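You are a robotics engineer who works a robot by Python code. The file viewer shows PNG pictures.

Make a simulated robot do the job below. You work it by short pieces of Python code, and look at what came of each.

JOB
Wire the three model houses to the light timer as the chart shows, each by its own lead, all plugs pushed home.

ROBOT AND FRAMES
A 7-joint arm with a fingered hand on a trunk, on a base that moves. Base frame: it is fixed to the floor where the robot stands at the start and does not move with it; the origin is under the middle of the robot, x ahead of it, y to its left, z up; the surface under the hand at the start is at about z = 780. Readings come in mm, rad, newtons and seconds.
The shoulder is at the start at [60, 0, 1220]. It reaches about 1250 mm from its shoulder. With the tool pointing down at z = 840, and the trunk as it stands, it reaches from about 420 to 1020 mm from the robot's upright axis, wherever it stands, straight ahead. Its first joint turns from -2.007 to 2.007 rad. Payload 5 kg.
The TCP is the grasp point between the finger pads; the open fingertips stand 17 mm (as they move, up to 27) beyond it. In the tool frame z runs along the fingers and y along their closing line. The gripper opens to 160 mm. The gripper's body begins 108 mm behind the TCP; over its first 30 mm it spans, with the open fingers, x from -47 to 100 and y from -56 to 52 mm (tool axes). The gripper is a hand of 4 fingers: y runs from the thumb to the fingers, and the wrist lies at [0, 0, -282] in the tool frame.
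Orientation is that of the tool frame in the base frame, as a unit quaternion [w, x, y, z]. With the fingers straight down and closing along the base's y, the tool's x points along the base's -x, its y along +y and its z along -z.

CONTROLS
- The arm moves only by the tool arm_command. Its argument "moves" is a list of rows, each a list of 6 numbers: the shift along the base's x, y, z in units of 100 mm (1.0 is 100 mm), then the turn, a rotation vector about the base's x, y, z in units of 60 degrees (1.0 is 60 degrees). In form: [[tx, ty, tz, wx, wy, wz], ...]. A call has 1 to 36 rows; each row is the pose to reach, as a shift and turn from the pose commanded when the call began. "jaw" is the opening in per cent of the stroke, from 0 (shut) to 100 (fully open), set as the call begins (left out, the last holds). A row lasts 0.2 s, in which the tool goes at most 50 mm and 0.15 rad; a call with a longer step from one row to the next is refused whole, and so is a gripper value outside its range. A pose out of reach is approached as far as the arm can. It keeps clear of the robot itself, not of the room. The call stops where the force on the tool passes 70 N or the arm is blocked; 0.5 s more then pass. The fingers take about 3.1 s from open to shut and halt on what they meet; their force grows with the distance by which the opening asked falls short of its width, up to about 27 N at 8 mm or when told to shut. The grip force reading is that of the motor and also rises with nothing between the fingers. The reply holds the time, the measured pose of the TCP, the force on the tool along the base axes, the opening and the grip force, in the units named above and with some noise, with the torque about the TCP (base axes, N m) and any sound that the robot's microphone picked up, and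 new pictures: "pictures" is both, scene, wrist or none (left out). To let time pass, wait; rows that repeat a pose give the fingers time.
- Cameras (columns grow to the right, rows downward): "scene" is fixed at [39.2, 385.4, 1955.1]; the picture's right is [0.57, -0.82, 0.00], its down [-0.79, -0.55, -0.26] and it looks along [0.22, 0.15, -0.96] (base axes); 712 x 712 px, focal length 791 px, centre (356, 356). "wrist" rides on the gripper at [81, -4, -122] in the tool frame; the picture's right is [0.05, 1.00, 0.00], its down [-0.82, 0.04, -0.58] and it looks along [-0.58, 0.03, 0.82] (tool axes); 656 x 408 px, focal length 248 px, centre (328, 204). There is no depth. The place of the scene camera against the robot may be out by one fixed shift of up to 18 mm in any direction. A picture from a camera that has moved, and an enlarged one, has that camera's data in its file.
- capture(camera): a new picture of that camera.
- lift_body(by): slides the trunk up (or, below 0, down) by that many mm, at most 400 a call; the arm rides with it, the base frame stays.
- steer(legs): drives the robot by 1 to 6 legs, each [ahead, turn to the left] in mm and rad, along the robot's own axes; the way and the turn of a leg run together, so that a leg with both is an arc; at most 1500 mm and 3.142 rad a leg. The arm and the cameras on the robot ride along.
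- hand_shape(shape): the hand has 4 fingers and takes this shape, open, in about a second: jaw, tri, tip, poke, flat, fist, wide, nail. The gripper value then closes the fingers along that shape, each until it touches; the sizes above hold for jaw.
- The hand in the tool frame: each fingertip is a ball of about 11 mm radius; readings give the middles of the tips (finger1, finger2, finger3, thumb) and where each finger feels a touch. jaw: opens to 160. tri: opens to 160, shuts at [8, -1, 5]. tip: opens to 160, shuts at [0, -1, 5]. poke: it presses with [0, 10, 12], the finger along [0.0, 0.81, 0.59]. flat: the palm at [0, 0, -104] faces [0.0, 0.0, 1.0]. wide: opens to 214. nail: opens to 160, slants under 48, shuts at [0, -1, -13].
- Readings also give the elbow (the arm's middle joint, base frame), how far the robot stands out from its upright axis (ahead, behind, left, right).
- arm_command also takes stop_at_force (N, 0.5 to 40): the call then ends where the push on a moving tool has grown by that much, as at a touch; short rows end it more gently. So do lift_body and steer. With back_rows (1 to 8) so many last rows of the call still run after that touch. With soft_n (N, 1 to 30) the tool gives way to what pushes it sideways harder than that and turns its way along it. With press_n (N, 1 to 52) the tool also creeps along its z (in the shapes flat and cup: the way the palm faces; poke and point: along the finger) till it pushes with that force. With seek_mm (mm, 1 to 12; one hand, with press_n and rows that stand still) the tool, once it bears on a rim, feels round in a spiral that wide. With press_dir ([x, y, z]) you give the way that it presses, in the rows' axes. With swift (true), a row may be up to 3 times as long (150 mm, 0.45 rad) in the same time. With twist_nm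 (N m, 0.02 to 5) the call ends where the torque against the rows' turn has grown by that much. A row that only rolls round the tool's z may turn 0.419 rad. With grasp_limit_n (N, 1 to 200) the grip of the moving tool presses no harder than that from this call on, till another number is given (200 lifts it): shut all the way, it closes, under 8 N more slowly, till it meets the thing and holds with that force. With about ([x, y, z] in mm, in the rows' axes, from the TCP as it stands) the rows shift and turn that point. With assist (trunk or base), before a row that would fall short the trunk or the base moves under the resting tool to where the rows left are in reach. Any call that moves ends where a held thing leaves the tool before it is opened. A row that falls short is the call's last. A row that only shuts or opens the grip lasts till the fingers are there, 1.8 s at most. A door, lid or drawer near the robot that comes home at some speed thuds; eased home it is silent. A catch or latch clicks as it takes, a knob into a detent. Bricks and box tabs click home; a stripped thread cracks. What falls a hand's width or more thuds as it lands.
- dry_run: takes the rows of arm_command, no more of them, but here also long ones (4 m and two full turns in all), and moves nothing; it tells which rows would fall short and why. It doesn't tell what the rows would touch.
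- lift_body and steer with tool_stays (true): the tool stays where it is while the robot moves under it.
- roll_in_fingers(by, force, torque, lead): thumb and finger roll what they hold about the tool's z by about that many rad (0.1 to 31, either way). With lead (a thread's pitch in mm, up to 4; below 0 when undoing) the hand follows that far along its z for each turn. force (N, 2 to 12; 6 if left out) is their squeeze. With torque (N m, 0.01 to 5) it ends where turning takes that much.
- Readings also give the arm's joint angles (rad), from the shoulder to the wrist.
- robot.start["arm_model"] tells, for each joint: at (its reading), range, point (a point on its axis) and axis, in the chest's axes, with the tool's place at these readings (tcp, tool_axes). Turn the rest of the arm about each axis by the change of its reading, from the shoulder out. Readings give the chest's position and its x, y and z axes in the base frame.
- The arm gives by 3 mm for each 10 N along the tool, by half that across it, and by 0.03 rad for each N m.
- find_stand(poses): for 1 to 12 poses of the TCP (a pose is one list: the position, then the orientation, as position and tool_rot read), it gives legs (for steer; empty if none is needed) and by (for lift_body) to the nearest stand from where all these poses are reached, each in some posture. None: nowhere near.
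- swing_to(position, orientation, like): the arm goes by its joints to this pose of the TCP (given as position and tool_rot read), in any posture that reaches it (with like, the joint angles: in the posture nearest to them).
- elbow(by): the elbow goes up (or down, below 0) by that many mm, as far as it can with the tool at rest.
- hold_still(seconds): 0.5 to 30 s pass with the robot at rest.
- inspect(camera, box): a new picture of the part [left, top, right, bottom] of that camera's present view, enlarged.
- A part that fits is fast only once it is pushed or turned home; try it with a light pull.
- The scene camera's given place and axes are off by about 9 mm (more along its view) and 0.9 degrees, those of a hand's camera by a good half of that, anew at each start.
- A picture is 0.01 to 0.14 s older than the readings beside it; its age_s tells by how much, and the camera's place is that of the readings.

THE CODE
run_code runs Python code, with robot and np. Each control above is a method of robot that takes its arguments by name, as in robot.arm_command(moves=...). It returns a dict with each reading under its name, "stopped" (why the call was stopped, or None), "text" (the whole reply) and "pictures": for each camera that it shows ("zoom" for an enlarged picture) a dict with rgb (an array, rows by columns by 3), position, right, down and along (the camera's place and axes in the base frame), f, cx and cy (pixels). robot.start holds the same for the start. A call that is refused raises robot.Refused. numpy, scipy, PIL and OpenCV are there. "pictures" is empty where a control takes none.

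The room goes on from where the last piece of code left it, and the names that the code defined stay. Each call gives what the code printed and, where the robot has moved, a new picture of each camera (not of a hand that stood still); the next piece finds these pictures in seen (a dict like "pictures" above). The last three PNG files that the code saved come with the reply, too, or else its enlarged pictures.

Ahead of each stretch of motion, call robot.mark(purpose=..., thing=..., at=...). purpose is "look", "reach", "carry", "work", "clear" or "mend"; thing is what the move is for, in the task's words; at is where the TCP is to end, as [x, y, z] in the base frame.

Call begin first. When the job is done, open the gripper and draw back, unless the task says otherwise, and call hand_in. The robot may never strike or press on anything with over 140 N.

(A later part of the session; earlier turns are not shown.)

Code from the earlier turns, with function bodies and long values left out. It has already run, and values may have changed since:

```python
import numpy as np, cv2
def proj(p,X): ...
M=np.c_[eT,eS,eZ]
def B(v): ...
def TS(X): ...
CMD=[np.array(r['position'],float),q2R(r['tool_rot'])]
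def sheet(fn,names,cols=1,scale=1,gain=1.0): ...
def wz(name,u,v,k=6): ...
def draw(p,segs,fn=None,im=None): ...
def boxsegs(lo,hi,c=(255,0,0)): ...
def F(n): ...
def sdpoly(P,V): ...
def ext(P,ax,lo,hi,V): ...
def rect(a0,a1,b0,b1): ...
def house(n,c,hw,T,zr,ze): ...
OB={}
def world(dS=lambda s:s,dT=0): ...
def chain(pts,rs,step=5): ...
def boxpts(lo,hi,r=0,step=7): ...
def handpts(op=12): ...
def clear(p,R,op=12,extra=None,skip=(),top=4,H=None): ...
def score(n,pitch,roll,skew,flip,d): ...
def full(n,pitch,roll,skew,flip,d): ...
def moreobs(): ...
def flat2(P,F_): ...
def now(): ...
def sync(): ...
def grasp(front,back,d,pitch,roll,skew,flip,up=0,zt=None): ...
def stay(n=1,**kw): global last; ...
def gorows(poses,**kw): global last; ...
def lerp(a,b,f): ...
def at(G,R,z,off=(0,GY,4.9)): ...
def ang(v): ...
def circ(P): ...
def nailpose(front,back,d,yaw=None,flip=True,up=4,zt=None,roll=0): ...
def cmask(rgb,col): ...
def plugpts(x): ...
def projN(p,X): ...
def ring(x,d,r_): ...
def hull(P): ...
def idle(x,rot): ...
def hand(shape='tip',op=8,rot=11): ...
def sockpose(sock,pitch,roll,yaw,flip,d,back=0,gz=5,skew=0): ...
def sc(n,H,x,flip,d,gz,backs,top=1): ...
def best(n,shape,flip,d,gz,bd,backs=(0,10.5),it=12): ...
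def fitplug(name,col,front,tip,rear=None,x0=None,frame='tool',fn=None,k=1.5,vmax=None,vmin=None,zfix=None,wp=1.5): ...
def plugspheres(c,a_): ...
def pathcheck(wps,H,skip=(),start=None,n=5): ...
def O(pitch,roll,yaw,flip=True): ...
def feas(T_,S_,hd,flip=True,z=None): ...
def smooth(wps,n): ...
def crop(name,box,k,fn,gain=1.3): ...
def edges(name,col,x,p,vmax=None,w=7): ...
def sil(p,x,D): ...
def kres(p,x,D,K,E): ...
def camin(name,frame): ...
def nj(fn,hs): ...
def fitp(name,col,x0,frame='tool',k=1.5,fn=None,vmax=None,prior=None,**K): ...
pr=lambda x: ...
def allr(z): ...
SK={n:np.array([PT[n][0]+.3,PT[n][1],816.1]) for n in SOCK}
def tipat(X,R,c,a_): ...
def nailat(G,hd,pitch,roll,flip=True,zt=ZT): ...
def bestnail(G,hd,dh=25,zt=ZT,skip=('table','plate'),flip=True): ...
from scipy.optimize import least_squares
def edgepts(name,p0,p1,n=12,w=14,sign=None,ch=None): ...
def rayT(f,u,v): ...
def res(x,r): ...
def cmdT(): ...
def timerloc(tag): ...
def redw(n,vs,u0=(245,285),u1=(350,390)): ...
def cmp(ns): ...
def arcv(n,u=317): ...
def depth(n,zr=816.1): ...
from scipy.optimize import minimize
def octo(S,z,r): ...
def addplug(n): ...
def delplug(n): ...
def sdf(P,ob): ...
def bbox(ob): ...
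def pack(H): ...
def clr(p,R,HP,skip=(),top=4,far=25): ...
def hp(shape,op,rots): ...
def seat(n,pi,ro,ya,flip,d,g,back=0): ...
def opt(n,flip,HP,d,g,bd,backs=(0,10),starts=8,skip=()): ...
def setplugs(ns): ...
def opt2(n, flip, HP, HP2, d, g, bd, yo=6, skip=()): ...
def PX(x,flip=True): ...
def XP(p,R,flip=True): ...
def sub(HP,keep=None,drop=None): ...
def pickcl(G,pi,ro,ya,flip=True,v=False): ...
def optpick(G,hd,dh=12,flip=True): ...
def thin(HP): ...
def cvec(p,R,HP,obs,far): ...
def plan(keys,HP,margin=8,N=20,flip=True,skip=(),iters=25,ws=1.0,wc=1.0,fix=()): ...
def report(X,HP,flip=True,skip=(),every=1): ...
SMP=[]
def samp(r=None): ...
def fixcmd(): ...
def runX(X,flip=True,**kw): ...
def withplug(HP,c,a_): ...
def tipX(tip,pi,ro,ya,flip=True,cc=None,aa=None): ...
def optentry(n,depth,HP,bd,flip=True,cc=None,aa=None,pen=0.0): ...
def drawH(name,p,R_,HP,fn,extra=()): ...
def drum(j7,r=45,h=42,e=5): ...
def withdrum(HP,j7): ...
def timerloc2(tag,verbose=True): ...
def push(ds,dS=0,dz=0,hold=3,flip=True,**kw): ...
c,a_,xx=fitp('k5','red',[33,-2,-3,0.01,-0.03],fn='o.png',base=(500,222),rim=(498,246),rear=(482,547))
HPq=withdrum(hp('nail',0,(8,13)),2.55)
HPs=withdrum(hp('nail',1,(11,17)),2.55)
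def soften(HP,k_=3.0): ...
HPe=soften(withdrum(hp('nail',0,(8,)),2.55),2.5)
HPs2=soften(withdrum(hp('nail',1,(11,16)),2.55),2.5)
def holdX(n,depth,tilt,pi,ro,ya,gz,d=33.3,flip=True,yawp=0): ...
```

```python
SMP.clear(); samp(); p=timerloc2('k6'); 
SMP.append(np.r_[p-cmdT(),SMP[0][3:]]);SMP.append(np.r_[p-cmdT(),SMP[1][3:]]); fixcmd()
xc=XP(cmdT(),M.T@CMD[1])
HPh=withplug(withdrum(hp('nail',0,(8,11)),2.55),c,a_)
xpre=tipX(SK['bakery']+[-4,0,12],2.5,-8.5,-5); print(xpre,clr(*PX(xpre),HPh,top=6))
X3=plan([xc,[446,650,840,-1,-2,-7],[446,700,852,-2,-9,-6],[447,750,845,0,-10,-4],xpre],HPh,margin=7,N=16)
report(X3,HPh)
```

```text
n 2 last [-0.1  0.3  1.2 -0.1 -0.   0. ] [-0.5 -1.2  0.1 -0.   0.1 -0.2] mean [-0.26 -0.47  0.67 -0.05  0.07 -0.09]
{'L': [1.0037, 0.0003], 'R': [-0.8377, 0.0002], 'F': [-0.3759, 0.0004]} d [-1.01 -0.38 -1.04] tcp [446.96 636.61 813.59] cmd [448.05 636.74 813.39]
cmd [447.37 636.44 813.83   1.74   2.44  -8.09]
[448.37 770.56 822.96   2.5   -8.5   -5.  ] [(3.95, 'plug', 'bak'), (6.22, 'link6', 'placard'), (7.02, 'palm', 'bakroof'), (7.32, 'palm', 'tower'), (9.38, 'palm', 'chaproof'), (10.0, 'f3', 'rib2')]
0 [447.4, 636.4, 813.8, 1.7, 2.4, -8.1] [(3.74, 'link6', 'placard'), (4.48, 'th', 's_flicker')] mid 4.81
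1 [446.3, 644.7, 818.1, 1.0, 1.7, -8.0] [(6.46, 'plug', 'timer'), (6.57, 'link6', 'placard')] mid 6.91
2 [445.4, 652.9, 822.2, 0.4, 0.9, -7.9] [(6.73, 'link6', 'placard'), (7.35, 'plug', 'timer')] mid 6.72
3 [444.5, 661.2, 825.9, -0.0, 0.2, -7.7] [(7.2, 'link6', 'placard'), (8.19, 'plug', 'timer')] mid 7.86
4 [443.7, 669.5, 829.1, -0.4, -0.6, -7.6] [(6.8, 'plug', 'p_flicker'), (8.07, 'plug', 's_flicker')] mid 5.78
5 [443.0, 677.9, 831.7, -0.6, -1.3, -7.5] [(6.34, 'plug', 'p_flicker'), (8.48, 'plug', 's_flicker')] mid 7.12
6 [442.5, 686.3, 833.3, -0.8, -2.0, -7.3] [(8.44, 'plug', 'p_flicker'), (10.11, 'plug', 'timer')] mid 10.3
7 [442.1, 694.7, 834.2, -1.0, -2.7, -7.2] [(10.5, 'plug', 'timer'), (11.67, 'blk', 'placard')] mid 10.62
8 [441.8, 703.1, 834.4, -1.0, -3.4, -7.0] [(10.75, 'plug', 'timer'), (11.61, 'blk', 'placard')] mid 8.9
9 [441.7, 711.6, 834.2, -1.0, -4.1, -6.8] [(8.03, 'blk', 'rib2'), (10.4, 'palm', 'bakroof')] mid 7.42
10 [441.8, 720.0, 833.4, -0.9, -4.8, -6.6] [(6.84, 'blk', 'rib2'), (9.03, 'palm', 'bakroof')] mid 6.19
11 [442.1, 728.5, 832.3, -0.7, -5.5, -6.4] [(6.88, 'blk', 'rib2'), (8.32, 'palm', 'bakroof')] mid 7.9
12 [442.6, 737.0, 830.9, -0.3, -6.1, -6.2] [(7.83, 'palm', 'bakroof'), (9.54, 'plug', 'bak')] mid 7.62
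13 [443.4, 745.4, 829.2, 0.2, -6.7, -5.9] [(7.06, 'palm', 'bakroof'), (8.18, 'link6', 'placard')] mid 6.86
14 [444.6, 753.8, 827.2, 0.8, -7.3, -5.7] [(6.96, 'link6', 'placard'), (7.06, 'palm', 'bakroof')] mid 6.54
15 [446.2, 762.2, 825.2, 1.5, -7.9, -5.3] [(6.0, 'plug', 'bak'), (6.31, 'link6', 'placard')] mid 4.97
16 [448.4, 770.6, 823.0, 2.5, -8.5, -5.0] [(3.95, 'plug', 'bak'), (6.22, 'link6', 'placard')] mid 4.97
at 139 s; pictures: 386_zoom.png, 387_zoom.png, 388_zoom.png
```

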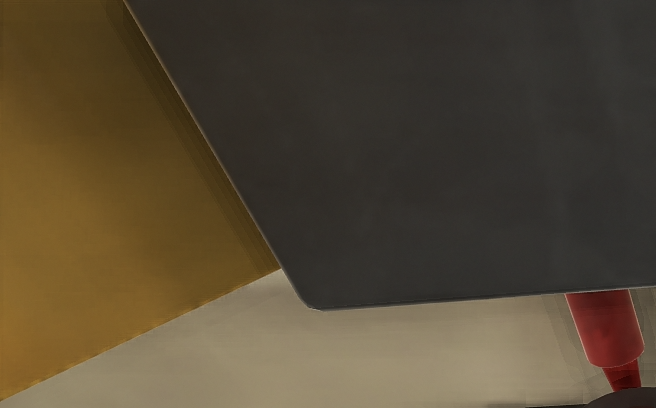

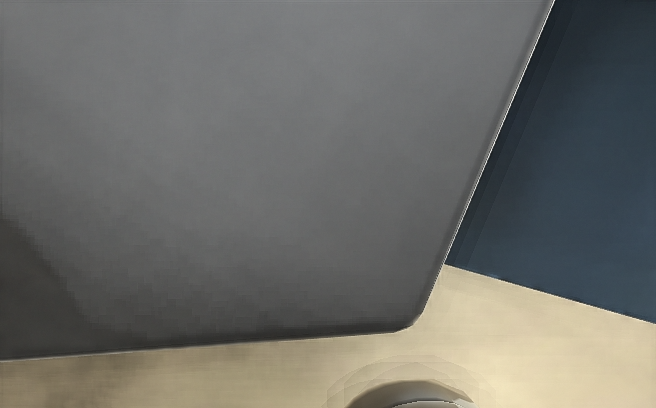

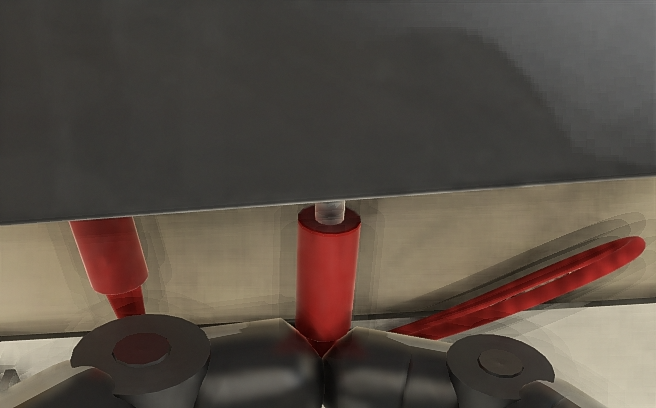

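```python
xm=np.array([441,708,842,-2,-4,-7.])
X3a=plan([xc,[445,652,832,0,0,-8],[442,680,842,-1.5,-2,-7],xm],HPh,margin=9,N=8)
report(X3a,HPh,every=2)
r=runX(X3a[1:]); samp()
wz('k7',329,171,4.6); sheet('o.png',['k7'],scale=1.5,gain=1.3)
```

```text
0 [447.4, 636.4, 813.8, 1.7, 2.4, -8.1] [(3.74, 'link6', 'placard'), (4.48, 'th', 's_flicker')] mid 5.56
2 [443.5, 652.5, 823.0, -0.7, 0.7, -8.0] [(8.48, 'link6', 'placard'), (9.21, 'plug', 'timer')] mid 9.16
4 [441.5, 669.6, 831.2, -1.8, -1.0, -7.8] [(8.19, 'plug', 'p_flicker'), (10.02, 'plug', 's_flicker')] mid 7.69
6 [440.9, 688.3, 837.3, -2.0, -2.5, -7.5] [(11.05, 'blk', 'placard'), (11.65, 'plug', 'timer')] mid 10.55
8 [441.0, 708.0, 842.0, -2.0, -4.0, -7.0] [(9.12, 'blk', 'placard'), (11.53, 'plug', 'timer')] mid 9.58
t 140.9 TS [440.43 709.48 841.6 ] F [-0.16 -0.15 -0.4 ] tq [0.0, -0.05, 0.0] open 0.0 ff 3.0 stop None
    {'fingertips': [[30.7, 109.8, -4.3], [0.7, 8.0, -11.3], [-29.9, 110.5, -4.3], [0.2, -13.0, -12.9]], 'touch': [None, [2.6, 0.6, -5.1], None, [4.4, -4.3, -4.5]], 'joint angles': [-1.595, 1.15, -0.284, 1.159, 0.33, 0.953, 2.59], 'elbow': [58.5, 473.9, 1386.3], "joints allow a turn about the tool's z of": [0.524, -6.283]}
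n 6 last [-0.2  0.2  1.1  0.  -0.3  0.1] [-0.6  1.5 -0.4  0.1 -0.1  0.2] mean [-0.13  0.28  0.11  0.01 -0.07  0.06]
at 141 s; pictures: scene, wrist, o.png
```

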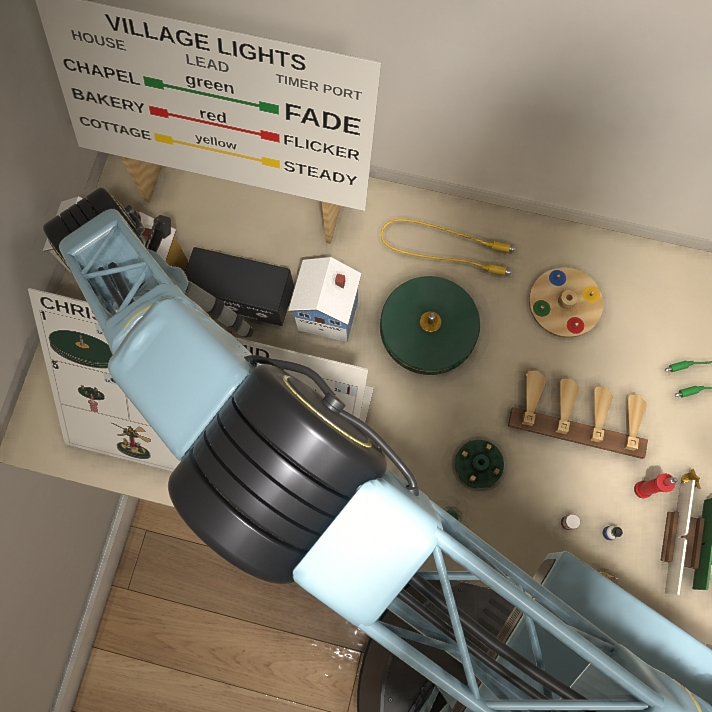

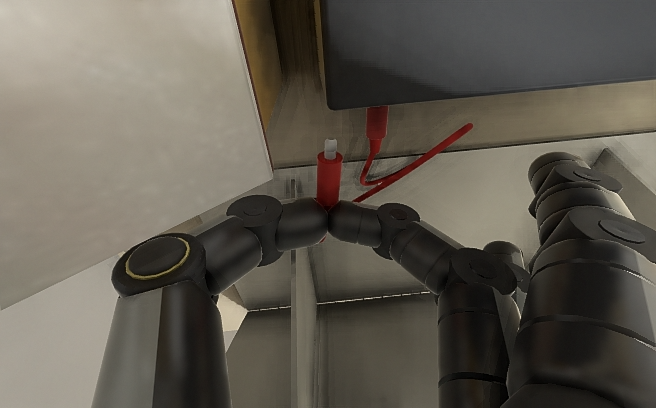

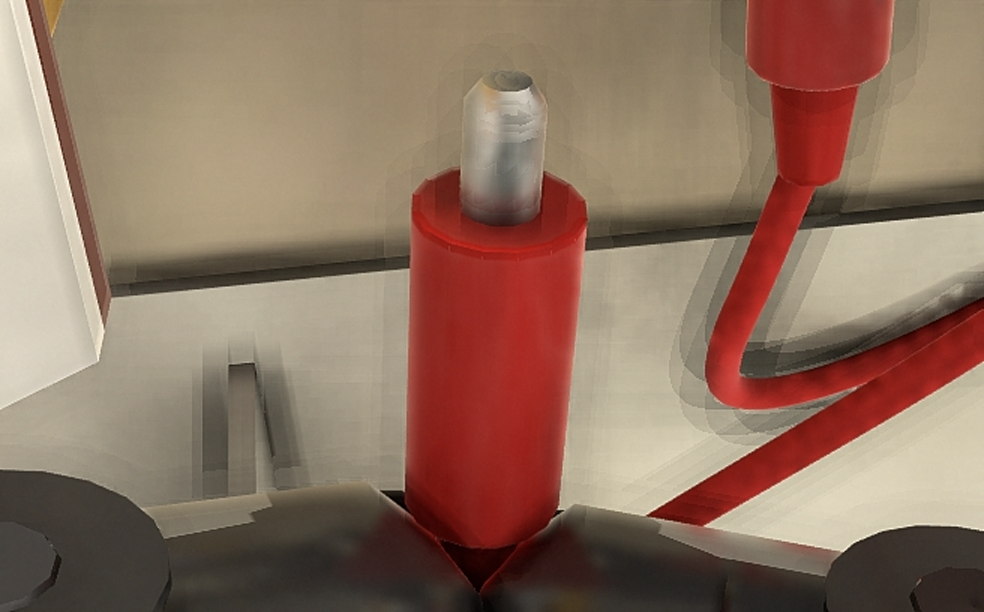

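```python
c,a_,xx=fitp('k7','red',xx,fn='o.png',base=(501,226),rim=(498,251),tip=(506,81),rear=(482,548))
wz('k7e',270,178,6); wz('k7r',55,290,6); wz('k7t',335,105,6)
sheet('o2.png',['k7e','k7r','k7t'],cols=2,scale=1,gain=1.2)
for n in ['k7e','k7r','k7t']:
    f=F(n); print(n,TS(f['position']),[np.round(proj(f,B(q)),1).tolist() for q in ([491,727.5,890],[491,727.5,885],[491,770.1,925.4],[495.2,708.2,850])])
```

```text
k7 front [33.85, -2.46, -4.75] yaw -0.1 pitch -4.4 tip [42.82, -2.49, -5.43] d35 [-1.0, -2.4, -2.1] n 119 cost 10.0 k [ 0.07 -0.16  0.67 -0.43 -0.04] sd [0.1, 0.02, 0.23] [0.11 0.32]
k7e [528.42 711.42 953.11] [[312.5, 217.8], [324.5, 166.7], [-1266.9, 984.8], [651.1, -167.4]]
k7r [528.42 711.42 953.11] [[1594.7, -450.2], [1606.7, -501.3], [15.3, 316.8], [1933.3, -835.4]]
k7t [528.42 711.42 953.11] [[-75.1, 653.1], [-63.1, 602.0], [-1654.5, 1420.1], [263.5, 267.9]]
at 141 s; pictures: o.png, o2.png
```

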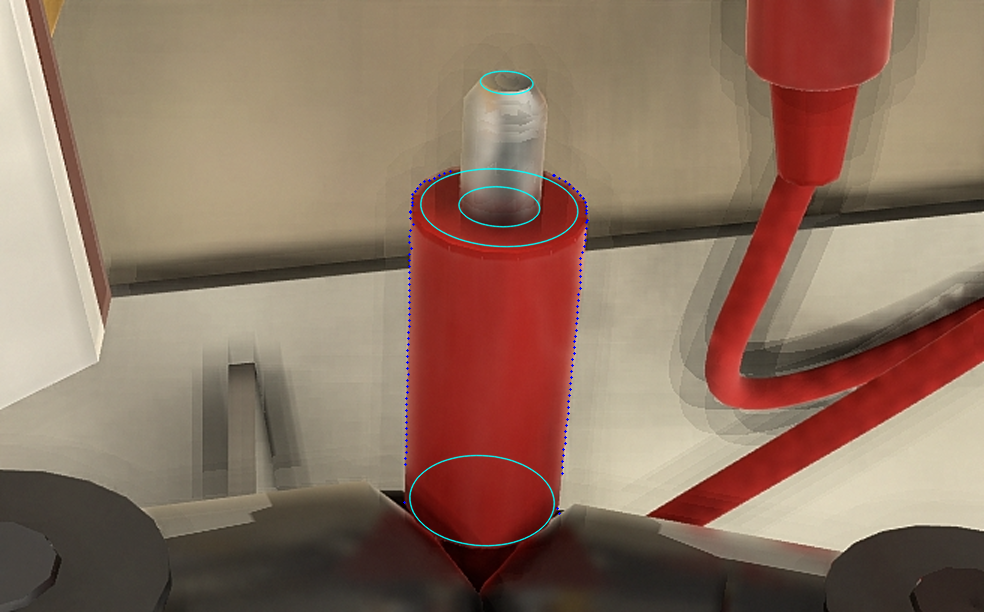

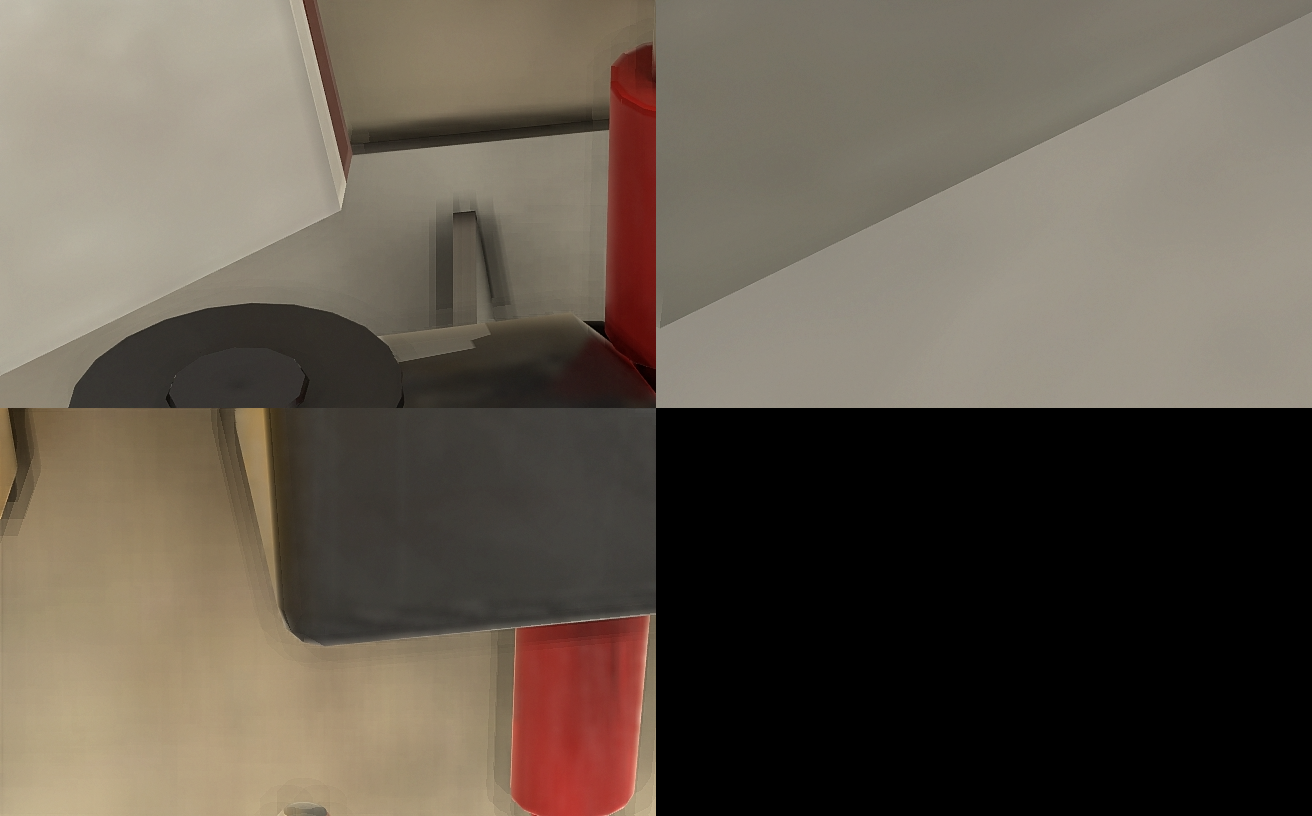

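```python
SMP.append(np.r_[0,1.2,0,0,0,0]); fixcmd()
xc=XP(cmdT(),M.T@CMD[1])
HPh=withplug(withdrum(hp('nail',0,(8,11)),2.6),c,a_)
for dp in (-3,0,1.5): print(dp,*optentry('bakery',dp,HPe,[(-2,9),(-16,-5),(-9,4)]))
xpre=tipX(SK['bakery']+[-4,0,8],2.5,-8,-6); print(xpre,clr(*PX(xpre),HPh,top=6))
X3b=plan([xc,[444,750,835,0,-8,-6],xpre],HPh,margin=8,N=8)
report(X3b,HPh)
```

```text
cmd [440.89 708.41 842.09  -1.94  -3.98  -6.95]
-3 [449.3 766.8 808.1   4.8 -16.   -2.1] [0.6 8.8] [(0.78, 'palm', 'chaproof'), (0.81, 'link6', 'placard'), (3.74, 'palm', 'bakroof'), (6.92, 'palm', 'tower'), (9.28, 'f3', 'rib2')]
0 [452.4 765.4 808.1   4.8 -16.   -0.2] [2.5 8.7] [(0.21, 'link6', 'placard'), (0.27, 'palm', 'chaproof'), (0.8, 'palm', 'bakroof'), (5.21, 'f1', 'timer'), (6.45, 'palm', 'tower')]
1.5 [454.  765.1 807.8   5.2 -15.9   0.1] [2.9 9.2] [(-0.05, 'link6', 'placard'), (-0.04, 'palm', 'chaproof'), (0.15, 'palm', 'bakroof'), (3.18, 'f1', 'timer'), (6.2, 'palm', 'tower')]
[447.96 771.1  817.2    2.5   -8.    -6.  ] [(2.61, 'palm', 'bakroof'), (3.93, 'plug', 'bak'), (5.74, 'link6', 'placard'), (6.25, 'f1', 'p_flicker'), (6.3, 'palm', 'chaproof'), (7.1, 'f3', 'rib2')]
0 [440.9, 708.4, 842.1, -1.9, -4.0, -7.0] [(8.85, 'blk', 'placard'), (11.09, 'plug', 'timer')] mid 9.2
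1 [441.2, 717.5, 840.7, -1.7, -4.8, -6.7] [(9.55, 'blk', 'placard'), (10.32, 'blk', 'rib2')] mid 9.52
2 [441.6, 726.5, 839.1, -1.3, -5.7, -6.5] [(9.38, 'blk', 'rib2'), (10.29, 'blk', 'placard')] mid 10.05
3 [442.0, 735.2, 837.3, -1.0, -6.4, -6.2] [(9.63, 'plug', 'bak'), (11.12, 'blk', 'placard')] mid 9.43
4 [442.4, 743.6, 835.0, -0.6, -7.1, -6.1] [(9.24, 'plug', 'bak'), (11.84, 'palm', 'bakroof')] mid 8.96
5 [443.0, 751.5, 832.0, -0.1, -7.6, -6.0] [(8.69, 'plug', 'bak'), (9.73, 'link6', 'placard')] mid 8.27
6 [443.9, 758.8, 828.2, 0.6, -8.0, -5.9] [(7.4, 'link6', 'placard'), (7.85, 'plug', 'bak')] mid 6.75
7 [445.3, 765.3, 823.4, 1.4, -8.1, -6.0] [(6.1, 'palm', 'bakroof'), (6.45, 'plug', 'bak')] mid 3.48
8 [448.0, 771.1, 817.2, 2.5, -8.0, -6.0] [(2.61, 'palm', 'bakroof'), (3.93, 'plug', 'bak')] mid 3.48
at 141 s; pictures: none, as the robot has not moved
```

```python
r=runX(list(X3b[1:-1])+[(X3b[-2]+X3b[-1])/2,X3b[-1]]); samp()
for ro in (-7,-9,-11,-13):
    row=[]
    for ya in (-2,-4,-6,-8,-10):
        b_=max(((clr(*PX(tipX(SK['bakery']+[1,0,0.7],pi,ro,ya)),HPe,top=1)[0],pi) for pi in np.arange(3,8,0.5)),key=lambda t:t[0][0])
        row.append('%5.1f %s/%s p%.1f'%(b_[0][0],b_[0][1][:4],b_[0][2][:5],b_[1]))
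    print(ro,' | '.join(row))
wz('l0',328,204,1.2)
f=F('l0'); print([np.round(proj(f,B(q)),1).tolist() for q in ([491,727.5,890],[491,770.1,925.4],[491,812.7,890],[495.2,708.2,850])])
```

```text
t 143.2 TS [449.52 770.73 815.3 ] F [ 0.69 -1.01 -0.9 ] tq [0.01, 0.01, 0.02] open 0.0 ff 3.2 stop None
    {'fingertips': [[30.7, 109.8, -4.3], [0.7, 8.0, -11.3], [-29.9, 110.5, -4.3], [0.2, -13.0, -12.9]], 'touch': [None, [2.5, -0.5, -4.4], None, [4.2, -3.8, -4.9]], 'joint angles': [-1.618, 1.367, -0.339, 0.752, 0.271, 1.175, 2.714], 'elbow': [48.9, 495.7, 1284.5], "joints allow a turn about the tool's z of": [0.349, -6.109]}
n 9 last [ 0.8  0.1  0.2 -0.1 -0.1  0.1] [ 1.6 -0.4 -1.9  0.  -0.1 -0.1] mean [ 0.26 -0.03 -0.19 -0.01 -0.01  0.  ]
-7  -1.7 palm/bakro p4.0 |  -1.5 wris/placa p4.5 |  -0.9 palm/bakro p4.5 |  -0.8 wris/placa p5.0 |  -0.6 palm/bakro p5.0
-9  -1.8 palm/bakro p4.0 |  -1.6 wris/placa p4.5 |  -1.4 palm/chapr p4.5 |  -1.7 palm/chapr p5.5 |  -2.4 palm/chapr p6.5
-11  -2.1 link/placa p5.5 |  -3.1 palm/chapr p6.0 |  -3.8 palm/chapr p7.0 |  -5.2 palm/chapr p4.0 |  -5.5 palm/chapr p5.5
-13  -1.7 palm/chapr p5.5 |  -2.6 link/placa p6.5 |  -3.7 link/placa p7.5 |  -5.8 palm/chapr p7.5 |  -8.3 palm/chapr p7.5
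[[587.1, 210.4], [501.4, 478.0], [155.4, 270.3], [538.6, 120.7]]
at 143 s; pictures: scene, wrist, 400_zoom.png
```

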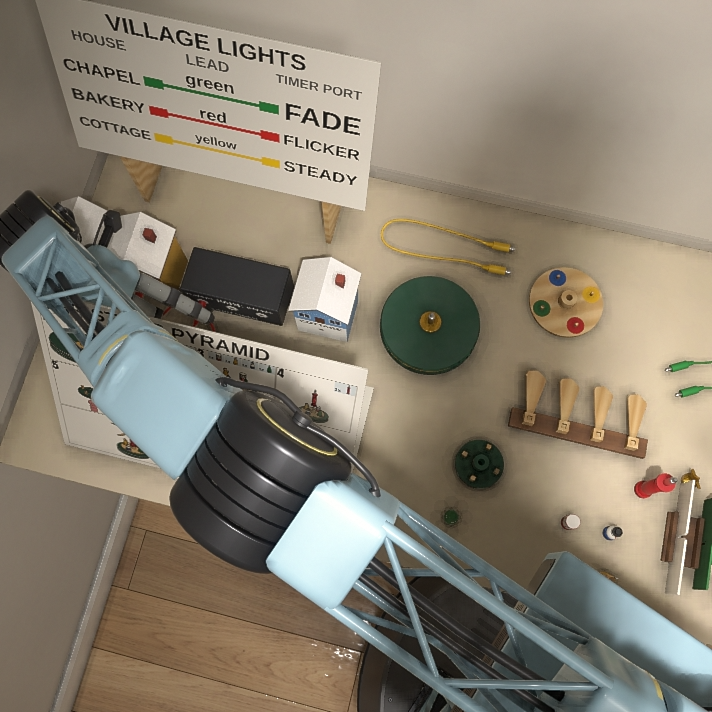

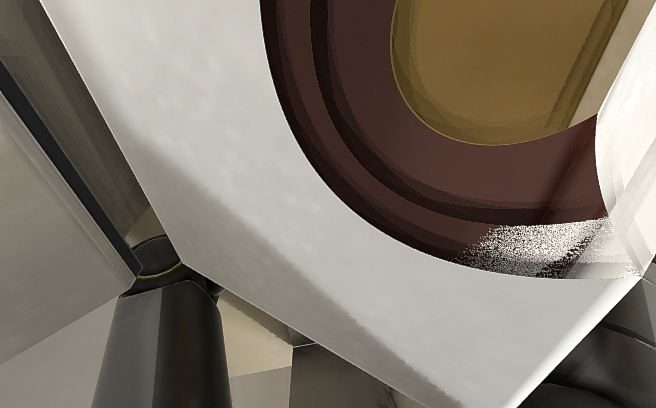

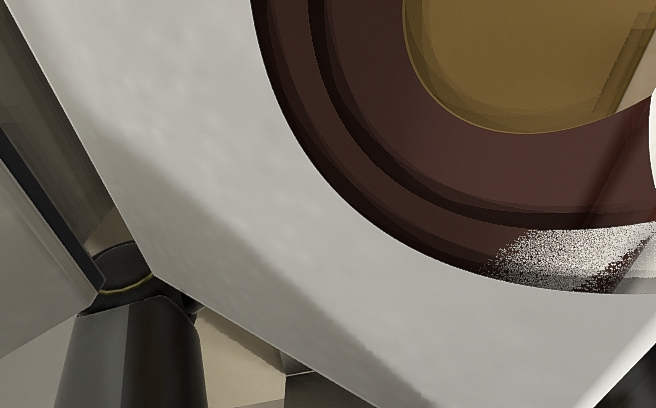

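```python
wz('l1',183,263,6); wz('l2',400,375,4); wz('l3',570,355,4)
sheet('o.png',['l1','l2','l3','p_bak'],cols=2,scale=1,gain=1.3)
r=stay(3); print(M.T@np.array(r['mean force']), r['torque']); samp()
```

```text
t 143.8 TS [449.43 770.77 815.2 ] F [ 0.82 -0.1   0.1 ] tq [-0.02, 0.03, -0.02] open 0.0 ff 3.0 stop None
    {'mean force': [0.23, 0.1, 0.03], 'fingertips': [[30.7, 109.8, -4.3], [0.7, 8.0, -11.3], [-29.9, 110.5, -4.3], [0.2, -13.0, -12.9]], 'touch': [None, [2.9, 0.3, -3.9], None, [3.7, -4.5, -5.1]], 'joint angles': [-1.62, 1.365, -0.339, 0.754, 0.271, 1.173, 2.714], 'elbow': [50.8, 498.0, 1282.6], "joints allow a turn about the tool's z of": [0.349, -6.109]}
[0.25 0.01 0.03] [-0.03, 0.02, -0.02]
n 11 last [ 0.7  0.2 -0.  -0.1 -0.1  0.1] [ 1.5 -0.3 -2.   0.1 -0.1 -0.1] mean [ 0.41 -0.04 -0.34 -0.01 -0.03  0.  ]
at 144 s; pictures: scene, wrist, o.png
```

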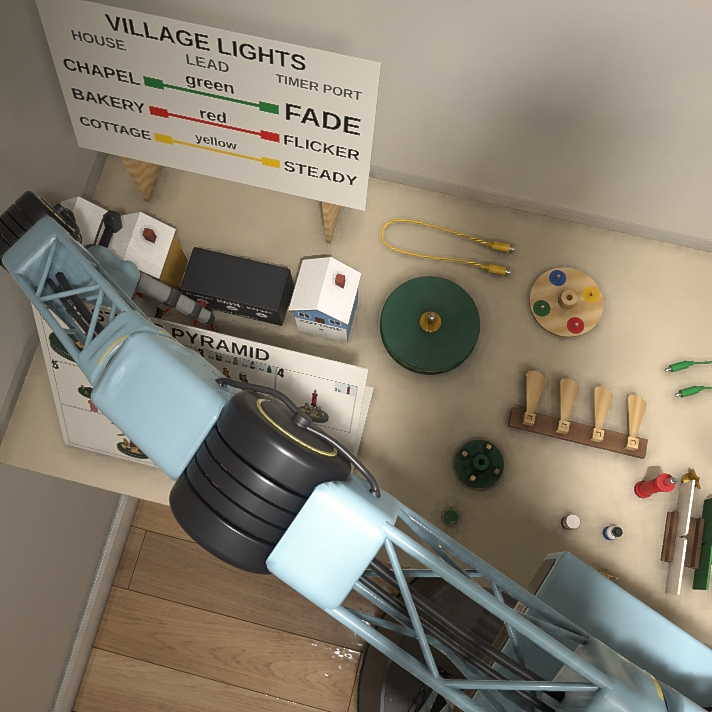

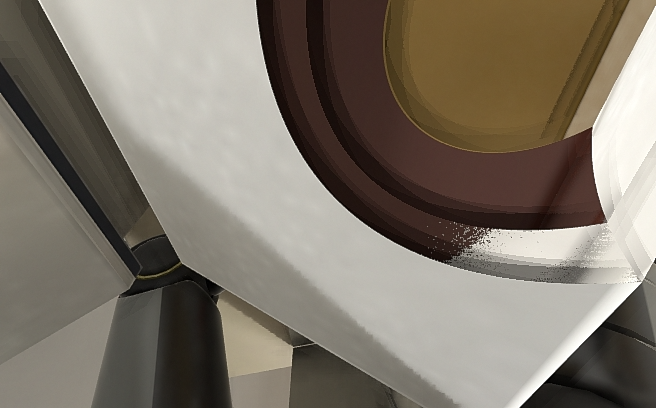

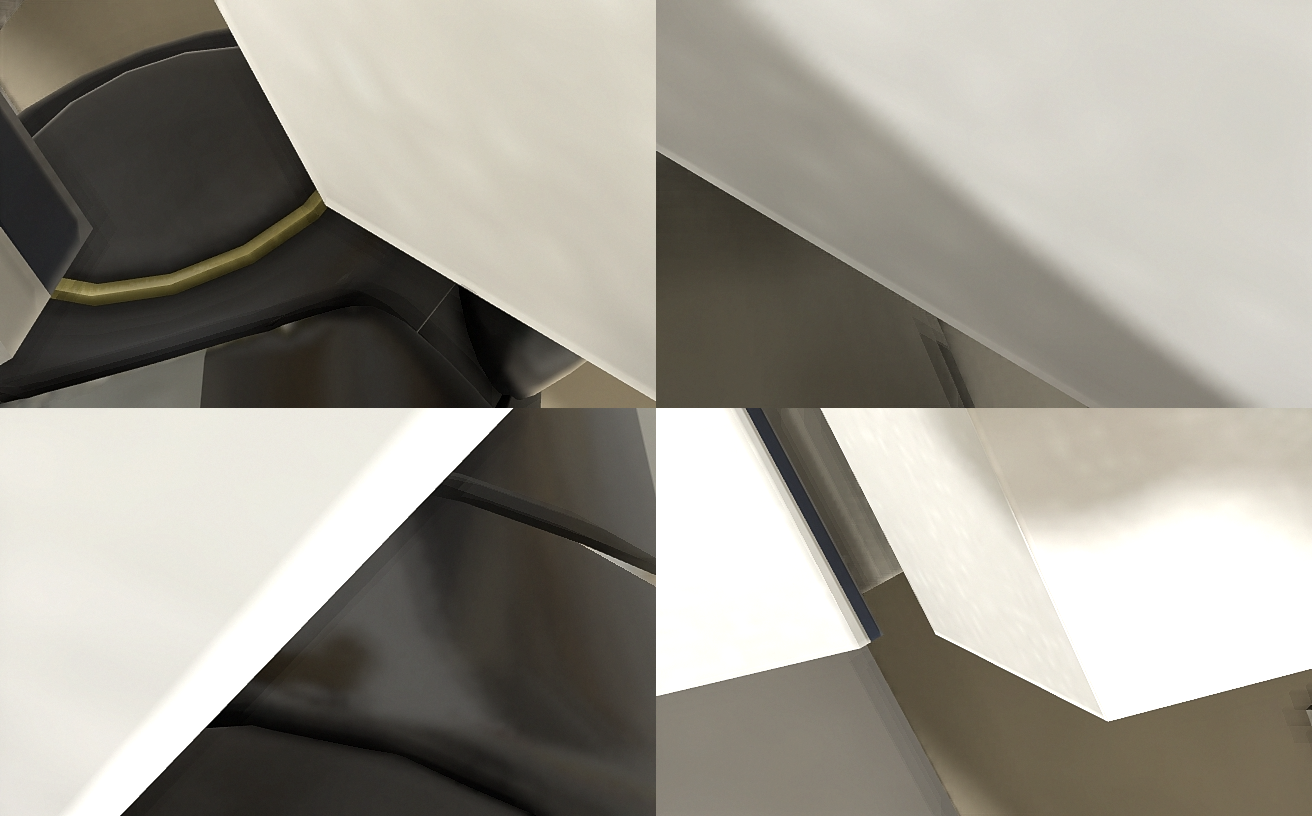

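```python
ptsobs=[('p_bak','apex',(452,312)),('p_bak','eL',(280,226)),('p_bak2','eR',(356,230)),('k7e','eR',(341,209)),('l1','eL',(326,205))]
lines=[('l2','apex','eL',edgepts('l2',(20,166),(400,388),n=5,w=10)),('l3','apex','back',edgepts('l3',(140,385),(490,22),n=5,w=10)),('k7r','apex','eR',edgepts('k7r',(30,315),(630,22),n=5,w=10))]
Lk=edgepts('k7t',(271,40),(278,180),w=8,ch=[1,1,0]); Fk=edgepts('k7t',(340,236),(500,221),w=8)
f=F('k7t'); mL=np.median([(lambda d:d[1]/-d[2])(rayT(f,u,v)[1]) for u,v in Lk]); mF=np.median([(lambda d:d[0]/-d[2])(rayT(f,u,v)[1]) for u,v in Fk]); ok7=TS(f['position'])
def res(x):
    Tf,S0,za,w_,ze=x[:5]; dv={'p':x[5:8],'k':x[8:11],'l':x[11:14]}
    P={'apex':[Tf,S0,za],'eL':[Tf,S0+w_,ze],'eR':[Tf,S0-w_,ze],'back':[Tf+12,S0,za]}; R_=[]
    pr=lambda n,k_:np.array(proj(F(n),B(np.array(P[k_])-dv[n[0]])))
    for n,k_,uv in ptsobs: R_+=list((pr(n,k_)-uv)/(F(n)['f']*0.003))
    for n,a,b,Q in lines:
        A_,B_=pr(n,a),pr(n,b); d=(B_-A_)/np.linalg.norm(B_-A_)
        R_+=[((Q[i]-A_)@[-d[1],d[0]])/(F(n)['f']*0.004) for i in (0,-1)]
    q=ok7+dv['k']
    R_+=[((q[1]+mL*(q[2]-847.13)-705.24)/np.hypot(1,mL)-3)/0.3,(-(q[0]+mF*(q[2]-847.13)-498.17)/np.hypot(1,mF)-3)/0.3]
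    return np.r_[R_,(dv['p']-[-0.23,0.27,0.16])/0.4,dv['k']/0.9,dv['l']/1.0]
s=least_squares(res,np.r_[491,770.3,925.3,43,889,np.zeros(9)]); print(s.x.round(2),s.cost,s.fun.round(1))
cov=np.linalg.inv(s.jac.T@s.jac); print(np.sqrt(np.diag(cov)).round(2))
pl=TS(F('l1')['tp'])+s.x[11:14]; print('tcp',pl,'cmd',cmdT(),'rel apex',pl-s.x[:3])
```

```text
[491.14 769.73 926.41  42.73 891.57  -0.18   0.31   0.16  -0.89   1.35
   0.16  -0.24   0.1    0.04] 2.273876003144373 [-0.   0.1  0.  -0.3 -0.2  0.   0.3  0.5  0.1 -0.2  0.   0.2  0.1 -0.
  0.4  0.1 -0.6 -0.3  0.1  0.1 -0.  -1.   1.5  0.2 -0.2  0.1  0. ]
[0.54 0.57 0.76 0.42 0.97 0.32 0.34 0.38 0.37 0.26 0.78 0.47 0.69 0.74]
tcp [448.52 771.33 817.46] cmd [447.96 771.1  817.2 ] rel apex [ -42.62    1.59 -108.95]
at 144 s; pictures: none, as the robot has not moved
```

```python
fixcmd(); p=cmdT(); CMD[0]=B(np.array([448.4,771.5,817.2])); SMP.clear()
OB['bakroof']=(0,491.0,569.8,[(727.4,886),(812.8,886),(812.8,891.2),(770.1,926.0),(727.4,891.2)])
HPe=soften(withdrum(hp('nail',0,(8,)),2.7),2.5); HPs2=soften(withdrum(hp('nail',1,(11,16)),2.7),2.5)
def parts(x,HP,flip=True,lim=6):
    p,R_=PX(x,flip); out=[]
    for nm in np.unique(HP[1]):
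        out+=[t for t in clr(p,R_,sub(HP,keep=[nm]),top=3) if t[0]<lim]
    return sorted(out)
for dp,dz,pi,ro,ya in [(-4,4,3,-8,-6),(-3.5,0.7,3.4,-8,-6),(-1,0.7,4.0,-8,-6),(1,0.7,4.5,-8,-6),(1,0.7,4.5,-7,-6),(1,0.7,4.5,-7,-3),(1,0.7,4.8,-16,0)]:
    x=tipX(SK['bakery']+[dp,0,dz],pi,ro,ya); print(x.round(1),parts(x,HPe))
print(hand('nail',0,8)['cam'][::12])
```

```text
cmd [448.38 771.06 816.87   2.53  -8.    -6.  ]
[448.  771.  812.8   3.   -8.   -6. ] [(1.35, 'palm', 'bakroof'), (3.29, 'palm', 'chaproof'), (3.33, 'cam', 'bakroof'), (3.95, 'wrist', 'placard'), (4.99, 'link6', 'placard')]
[448.6 771.  809.2   3.4  -8.   -6. ] [(-0.01, 'wrist', 'placard'), (0.74, 'cam', 'bakroof'), (0.78, 'palm', 'chaproof'), (1.27, 'palm', 'bakroof'), (4.44, 'link6', 'placard')]
[451.2 770.9 808.8   4.   -8.   -6. ] [(-0.72, 'wrist', 'placard'), (-0.02, 'palm', 'bakroof'), (0.67, 'palm', 'chaproof'), (1.16, 'cam', 'bakroof'), (4.04, 'link6', 'placard')]
[453.2 770.9 808.4   4.5  -8.   -6. ] [(-1.28, 'wrist', 'placard'), (-1.12, 'palm', 'bakroof'), (0.38, 'palm', 'chaproof'), (1.47, 'cam', 'bakroof'), (3.72, 'link6', 'placard')]
[453.2 771.  808.4   4.5  -7.   -6. ] [(-1.24, 'wrist', 'placard'), (-1.21, 'palm', 'bakroof'), (0.39, 'cam', 'bakroof'), (2.15, 'palm', 'chaproof'), (3.5, 'link6', 'placard')]
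[453.2 768.8 808.4   4.5  -7.   -3. ] [(-2.35, 'wrist', 'placard'), (-0.92, 'palm', 'bakroof'), (1.16, 'cam', 'bakroof'), (1.96, 'link6', 'placard'), (2.58, 'palm', 'chaproof')]
[453.4 765.2 808.8   4.8 -16.    0. ] [(-0.45, 'palm', 'chaproof'), (-0.15, 'palm', 'bakroof'), (0.46, 'link6', 'placard'), (1.58, 'wrist', 'placard'), (3.9, 'f1', 'timer'), (5.75, 'palm', 'tower'), (5.82, 'f1', 'bakroof')]
[[  77.    -15.   -146.      3.  ]
 [  77.     -4.   -146.      3.  ]
 [  77.      7.   -146.      3.  ]
 [  82.25   -9.5  -146.      3.  ]
 [  87.5   -15.   -146.      3.  ]
 [  87.5     7.   -146.      3.  ]
 [  92.75   -9.5  -146.      3.  ]
 [  98.    -15.   -146.      3.  ]
 [  98.     -4.   -146.      3.  ]
 [  98.      7.   -146.      3.  ]
 [  54.8    -6.   -140.      2.  ]
 [  66.4    -6.   -140.      2.  ]
 [  78.     -6.   -140.      2.  ]]
at 144 s; pictures: none, as the robot has not moved
```

```python
robot.mark(purpose='work',thing='red plug into the bakery socket',at=list(B([461,768,815])))
X=[tipX(SK['bakery']+[dp,0,dz],pi,ro,ya) for dp,dz,pi,ro,ya in [(-4,4.5,2.8,-8,-6),(-3.7,2,3.0,-7.8,-6),(-3.2,0.7,3.2,-7.7,-6),(-2,0.7,3.6,-7.7,-6),(-0.8,0.7,3.9,-7.7,-6),(0.3,0.7,4.1,-7.7,-6),(1.3,0.7,4.3,-7.7,-6)]]
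r=runX(X+[X[-1]]*3)
def ft(r): 
    Fm=M.T@np.array(r['mean force']); tq=M.T@np.array(r['torque']); print('F',Fm.round(2),'tq',tq.round(3),'heard',r.get('heard'),'ff',r['finger_force'],'touch',r.get('touch'))
ft(r); print(now()[0],cmdT())
```

```text
t 145.9 TS [454.11 770.7  807.6 ] F [-0.59 -0.42 -0.9 ] tq [0.01, 0.05, 0.01] open 0.0 ff 3.3 stop None
    {'mean force': [-0.19, -0.56, -0.52], 'fingertips': [[30.7, 109.8, -4.3], [0.7, 8.0, -11.3], [-29.9, 110.5, -4.3], [0.2, -13.0, -12.9]], 'touch': [None, [3.2, 0.1, -4.0], None, [3.5, -4.2, -4.3]], 'joint angles': [-1.63, 1.368, -0.353, 0.773, 0.262, 1.134, 2.724], 'elbow': [45.1, 496.0, 1282.0], "joints allow a turn about the tool's z of": [0.349, -6.109]}
F [-0.38 -0.46 -0.52] tq [0.01 0.05 0.01] heard None ff 3.3 touch [None, [3.2, 0.1, -4.0], None, [3.5, -4.2, -4.3]]
[452.75 771.77 809.73] [453.5  770.93 808.56]
at 146 s; pictures: scene, wrist
```

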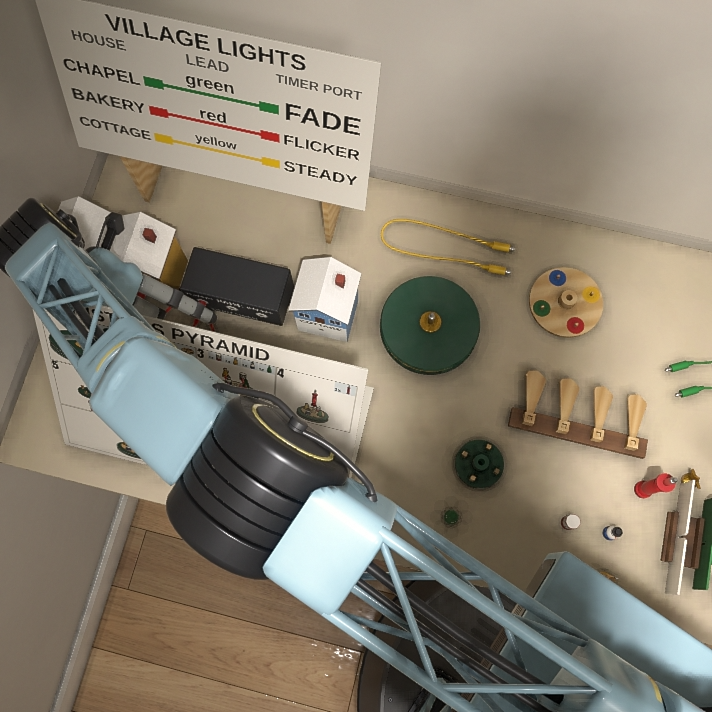

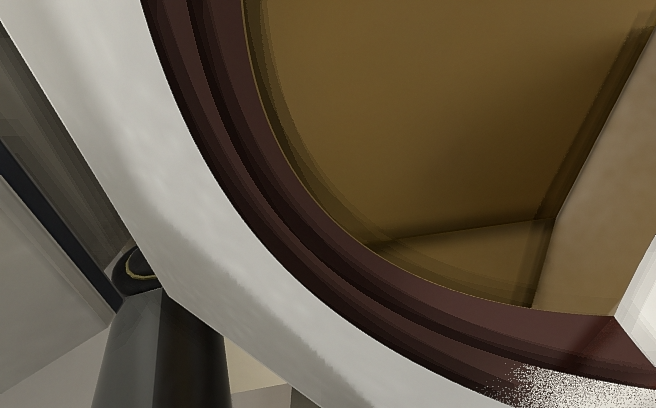

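```python
xc=XP(cmdT(),M.T@CMD[1])
x1=xc+[2.2,0,0.3,0.5,0,0]
r=runX([(xc+x1)/2,x1,x1,x1,x1]); ft(r); print(now()[0],cmdT())
```

```text
t 147.4 TS [454.31 770.95 808.8 ] F [-4.28 -0.3   0.5 ] tq [-0.02, 0.03, -0.06] open 0.0 ff 4.7 stop None
    {'mean force': [-3.49, -1.2, -1.36], 'fingertips': [[29.5, 106.0, -0.9], [0.7, 8.0, -11.3], [-29.9, 103.3, -0.3], [0.2, -13.0, -12.9]], 'touch': [None, [4.0, 0.1, -3.5], None, [4.7, -4.6, -2.4]], 'joint angles': [-1.632, 1.374, -0.358, 0.763, 0.253, 1.141, 2.724], 'elbow': [44.5, 499.9, 1281.1], "joints allow a turn about the tool's z of": [0.349, -6.109]}
F [-3.69  0.11 -1.36] tq [-0.02  0.03 -0.06] heard None ff 4.7 touch [None, [4.0, 0.1, -3.5], None, [4.7, -4.6, -2.4]]
[454.32 771.23 808.35] [455.7  770.93 808.86]
at 148 s; pictures: scene, wrist
```

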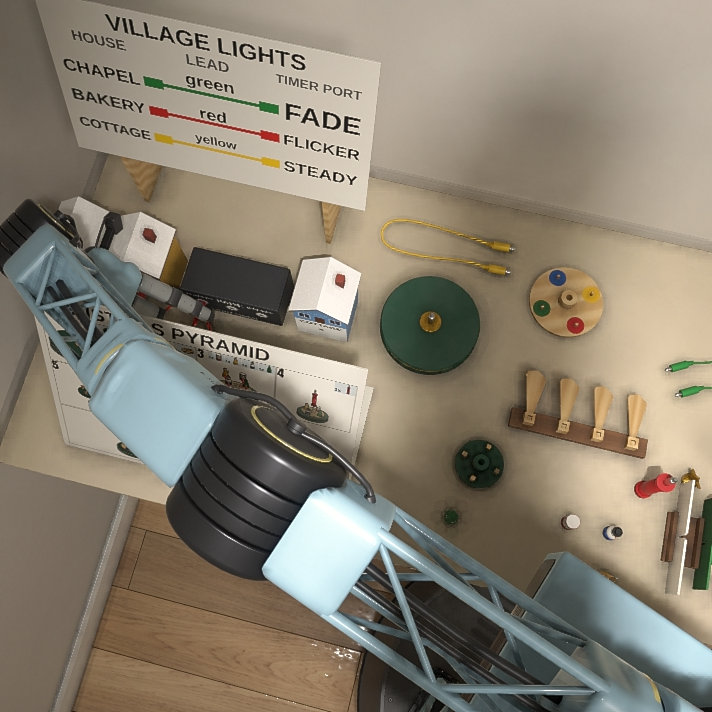

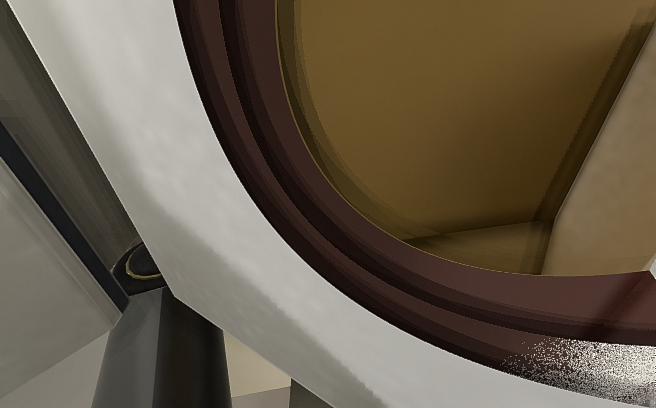

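```python
xc=XP(cmdT(),M.T@CMD[1]); print(xc)
x1=np.array([455.9,768.7,814.3,5.5,-9.3,-7.5])
for t in (0.5,1): print(parts(xc*(1-t)+x1*t+[-1.3,0,0,0,0,0],HPs2,lim=4))
r=runX([xc*(1-t)+x1*t for t in (0.2,0.4,0.6,0.8,1,1,1,1)]); ft(r); print(now()[0],cmdT())
```

```text
[455.7  770.93 808.86   4.8   -7.7   -6.  ]
[(-3.46, 'f1', 'p_flicker'), (-0.96, 'palm', 'bakroof'), (-0.09, 'wrist', 'placard'), (0.01, 'f1', 's_flicker'), (2.25, 'palm', 'chaproof')]
[(0.35, 'f1', 'p_flicker'), (0.93, 'palm', 'bakroof'), (1.29, 'wrist', 'placard'), (3.16, 'f1', 's_flicker'), (3.63, 'palm', 'chaproof')]
t 149.3 TS [455.75 768.26 811.8 ] F [-4.67  0.38 -1.5 ] tq [-0.01, 0.04, -0.04] open 0.0 ff 4.6 stop None
    {'mean force': [-3.43, -0.78, -1.56], 'fingertips': [[30.5, 101.4, 1.8], [0.7, 8.0, -11.3], [-29.9, 100.8, 0.6], [-0.1, -15.2, -12.9]], 'touch': [None, [4.6, 0.1, -3.0], None, [4.2, -5.8, -2.5]], 'joint angles': [-1.635, 1.384, -0.372, 0.733, 0.248, 1.183, 2.758], 'elbow': [45.3, 500.2, 1274.8], "joints allow a turn about the tool's z of": [0.349, -6.109]}
F [-3.48  0.49 -1.56] tq [-0.01  0.04 -0.04] heard None ff 4.6 touch [None, [4.6, 0.1, -3.0], None, [4.2, -5.8, -2.5]]
[455.95 768.99 813.04] [455.9 768.7 814.3]
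at 149 s; pictures: scene, wrist
```

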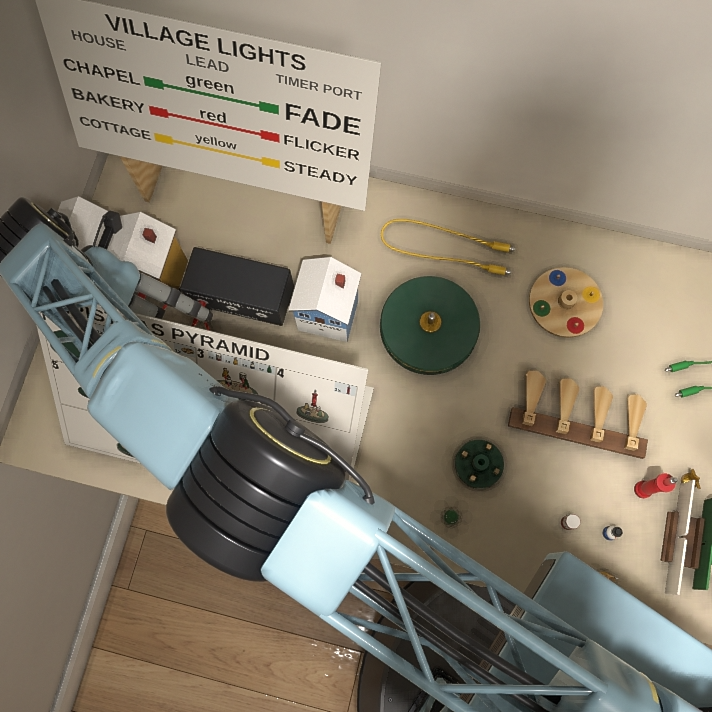

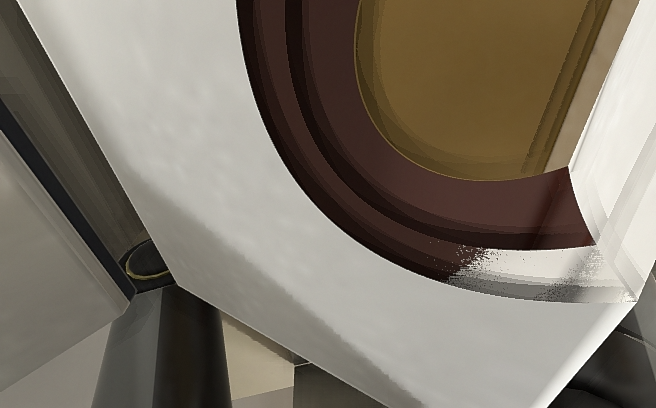

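```python
xc=XP(cmdT(),M.T@CMD[1])
x1=np.array([460.9,768.3,814.9,6.0,-9.6,-8])
print(parts(x1+[-3,0,-1,0,0,0],HPs2,lim=4))
r=runX([xc*(1-t)+x1*t for t in (0.2,0.4,0.6,0.8,1,1,1,1)]); ft(r); print(now()[0],cmdT())
```

```text
[(-0.1, 'palm', 'bakroof'), (0.91, 'f1', 'p_flicker'), (1.28, 'wrist', 'placard'), (3.21, 'palm', 'chaproof')]
t 151.0 TS [458.33 767.18 812.7 ] F [-9.1  1.1 -1.3] tq [-0.03, 0.01, 0.05] open 0.0 ff 5.1 stop None
    {'mean force': [-8.92, -2.44, -1.49], 'fingertips': [[30.5, 101.4, 1.8], [0.7, 8.0, -11.3], [-29.9, 100.8, 0.6], [-0.1, -15.2, -12.9]], 'touch': [None, [3.4, 0.7, -3.2], None, [5.6, -6.2, -2.7]], 'joint angles': [-1.632, 1.395, -0.377, 0.71, 0.244, 1.201, 2.766], 'elbow': [48.0, 498.4, 1269.9], "joints allow a turn about the tool's z of": [0.349, -6.109]}
F [-9.21  0.88 -1.49] tq [-0.03  0.01  0.05] heard None ff 5.1 touch [None, [3.4, 0.7, -3.2], None, [5.6, -6.2, -2.7]]
[457.57 769.3  813.17] [460.9 768.3 814.9]
at 151 s; pictures: scene, wrist
```

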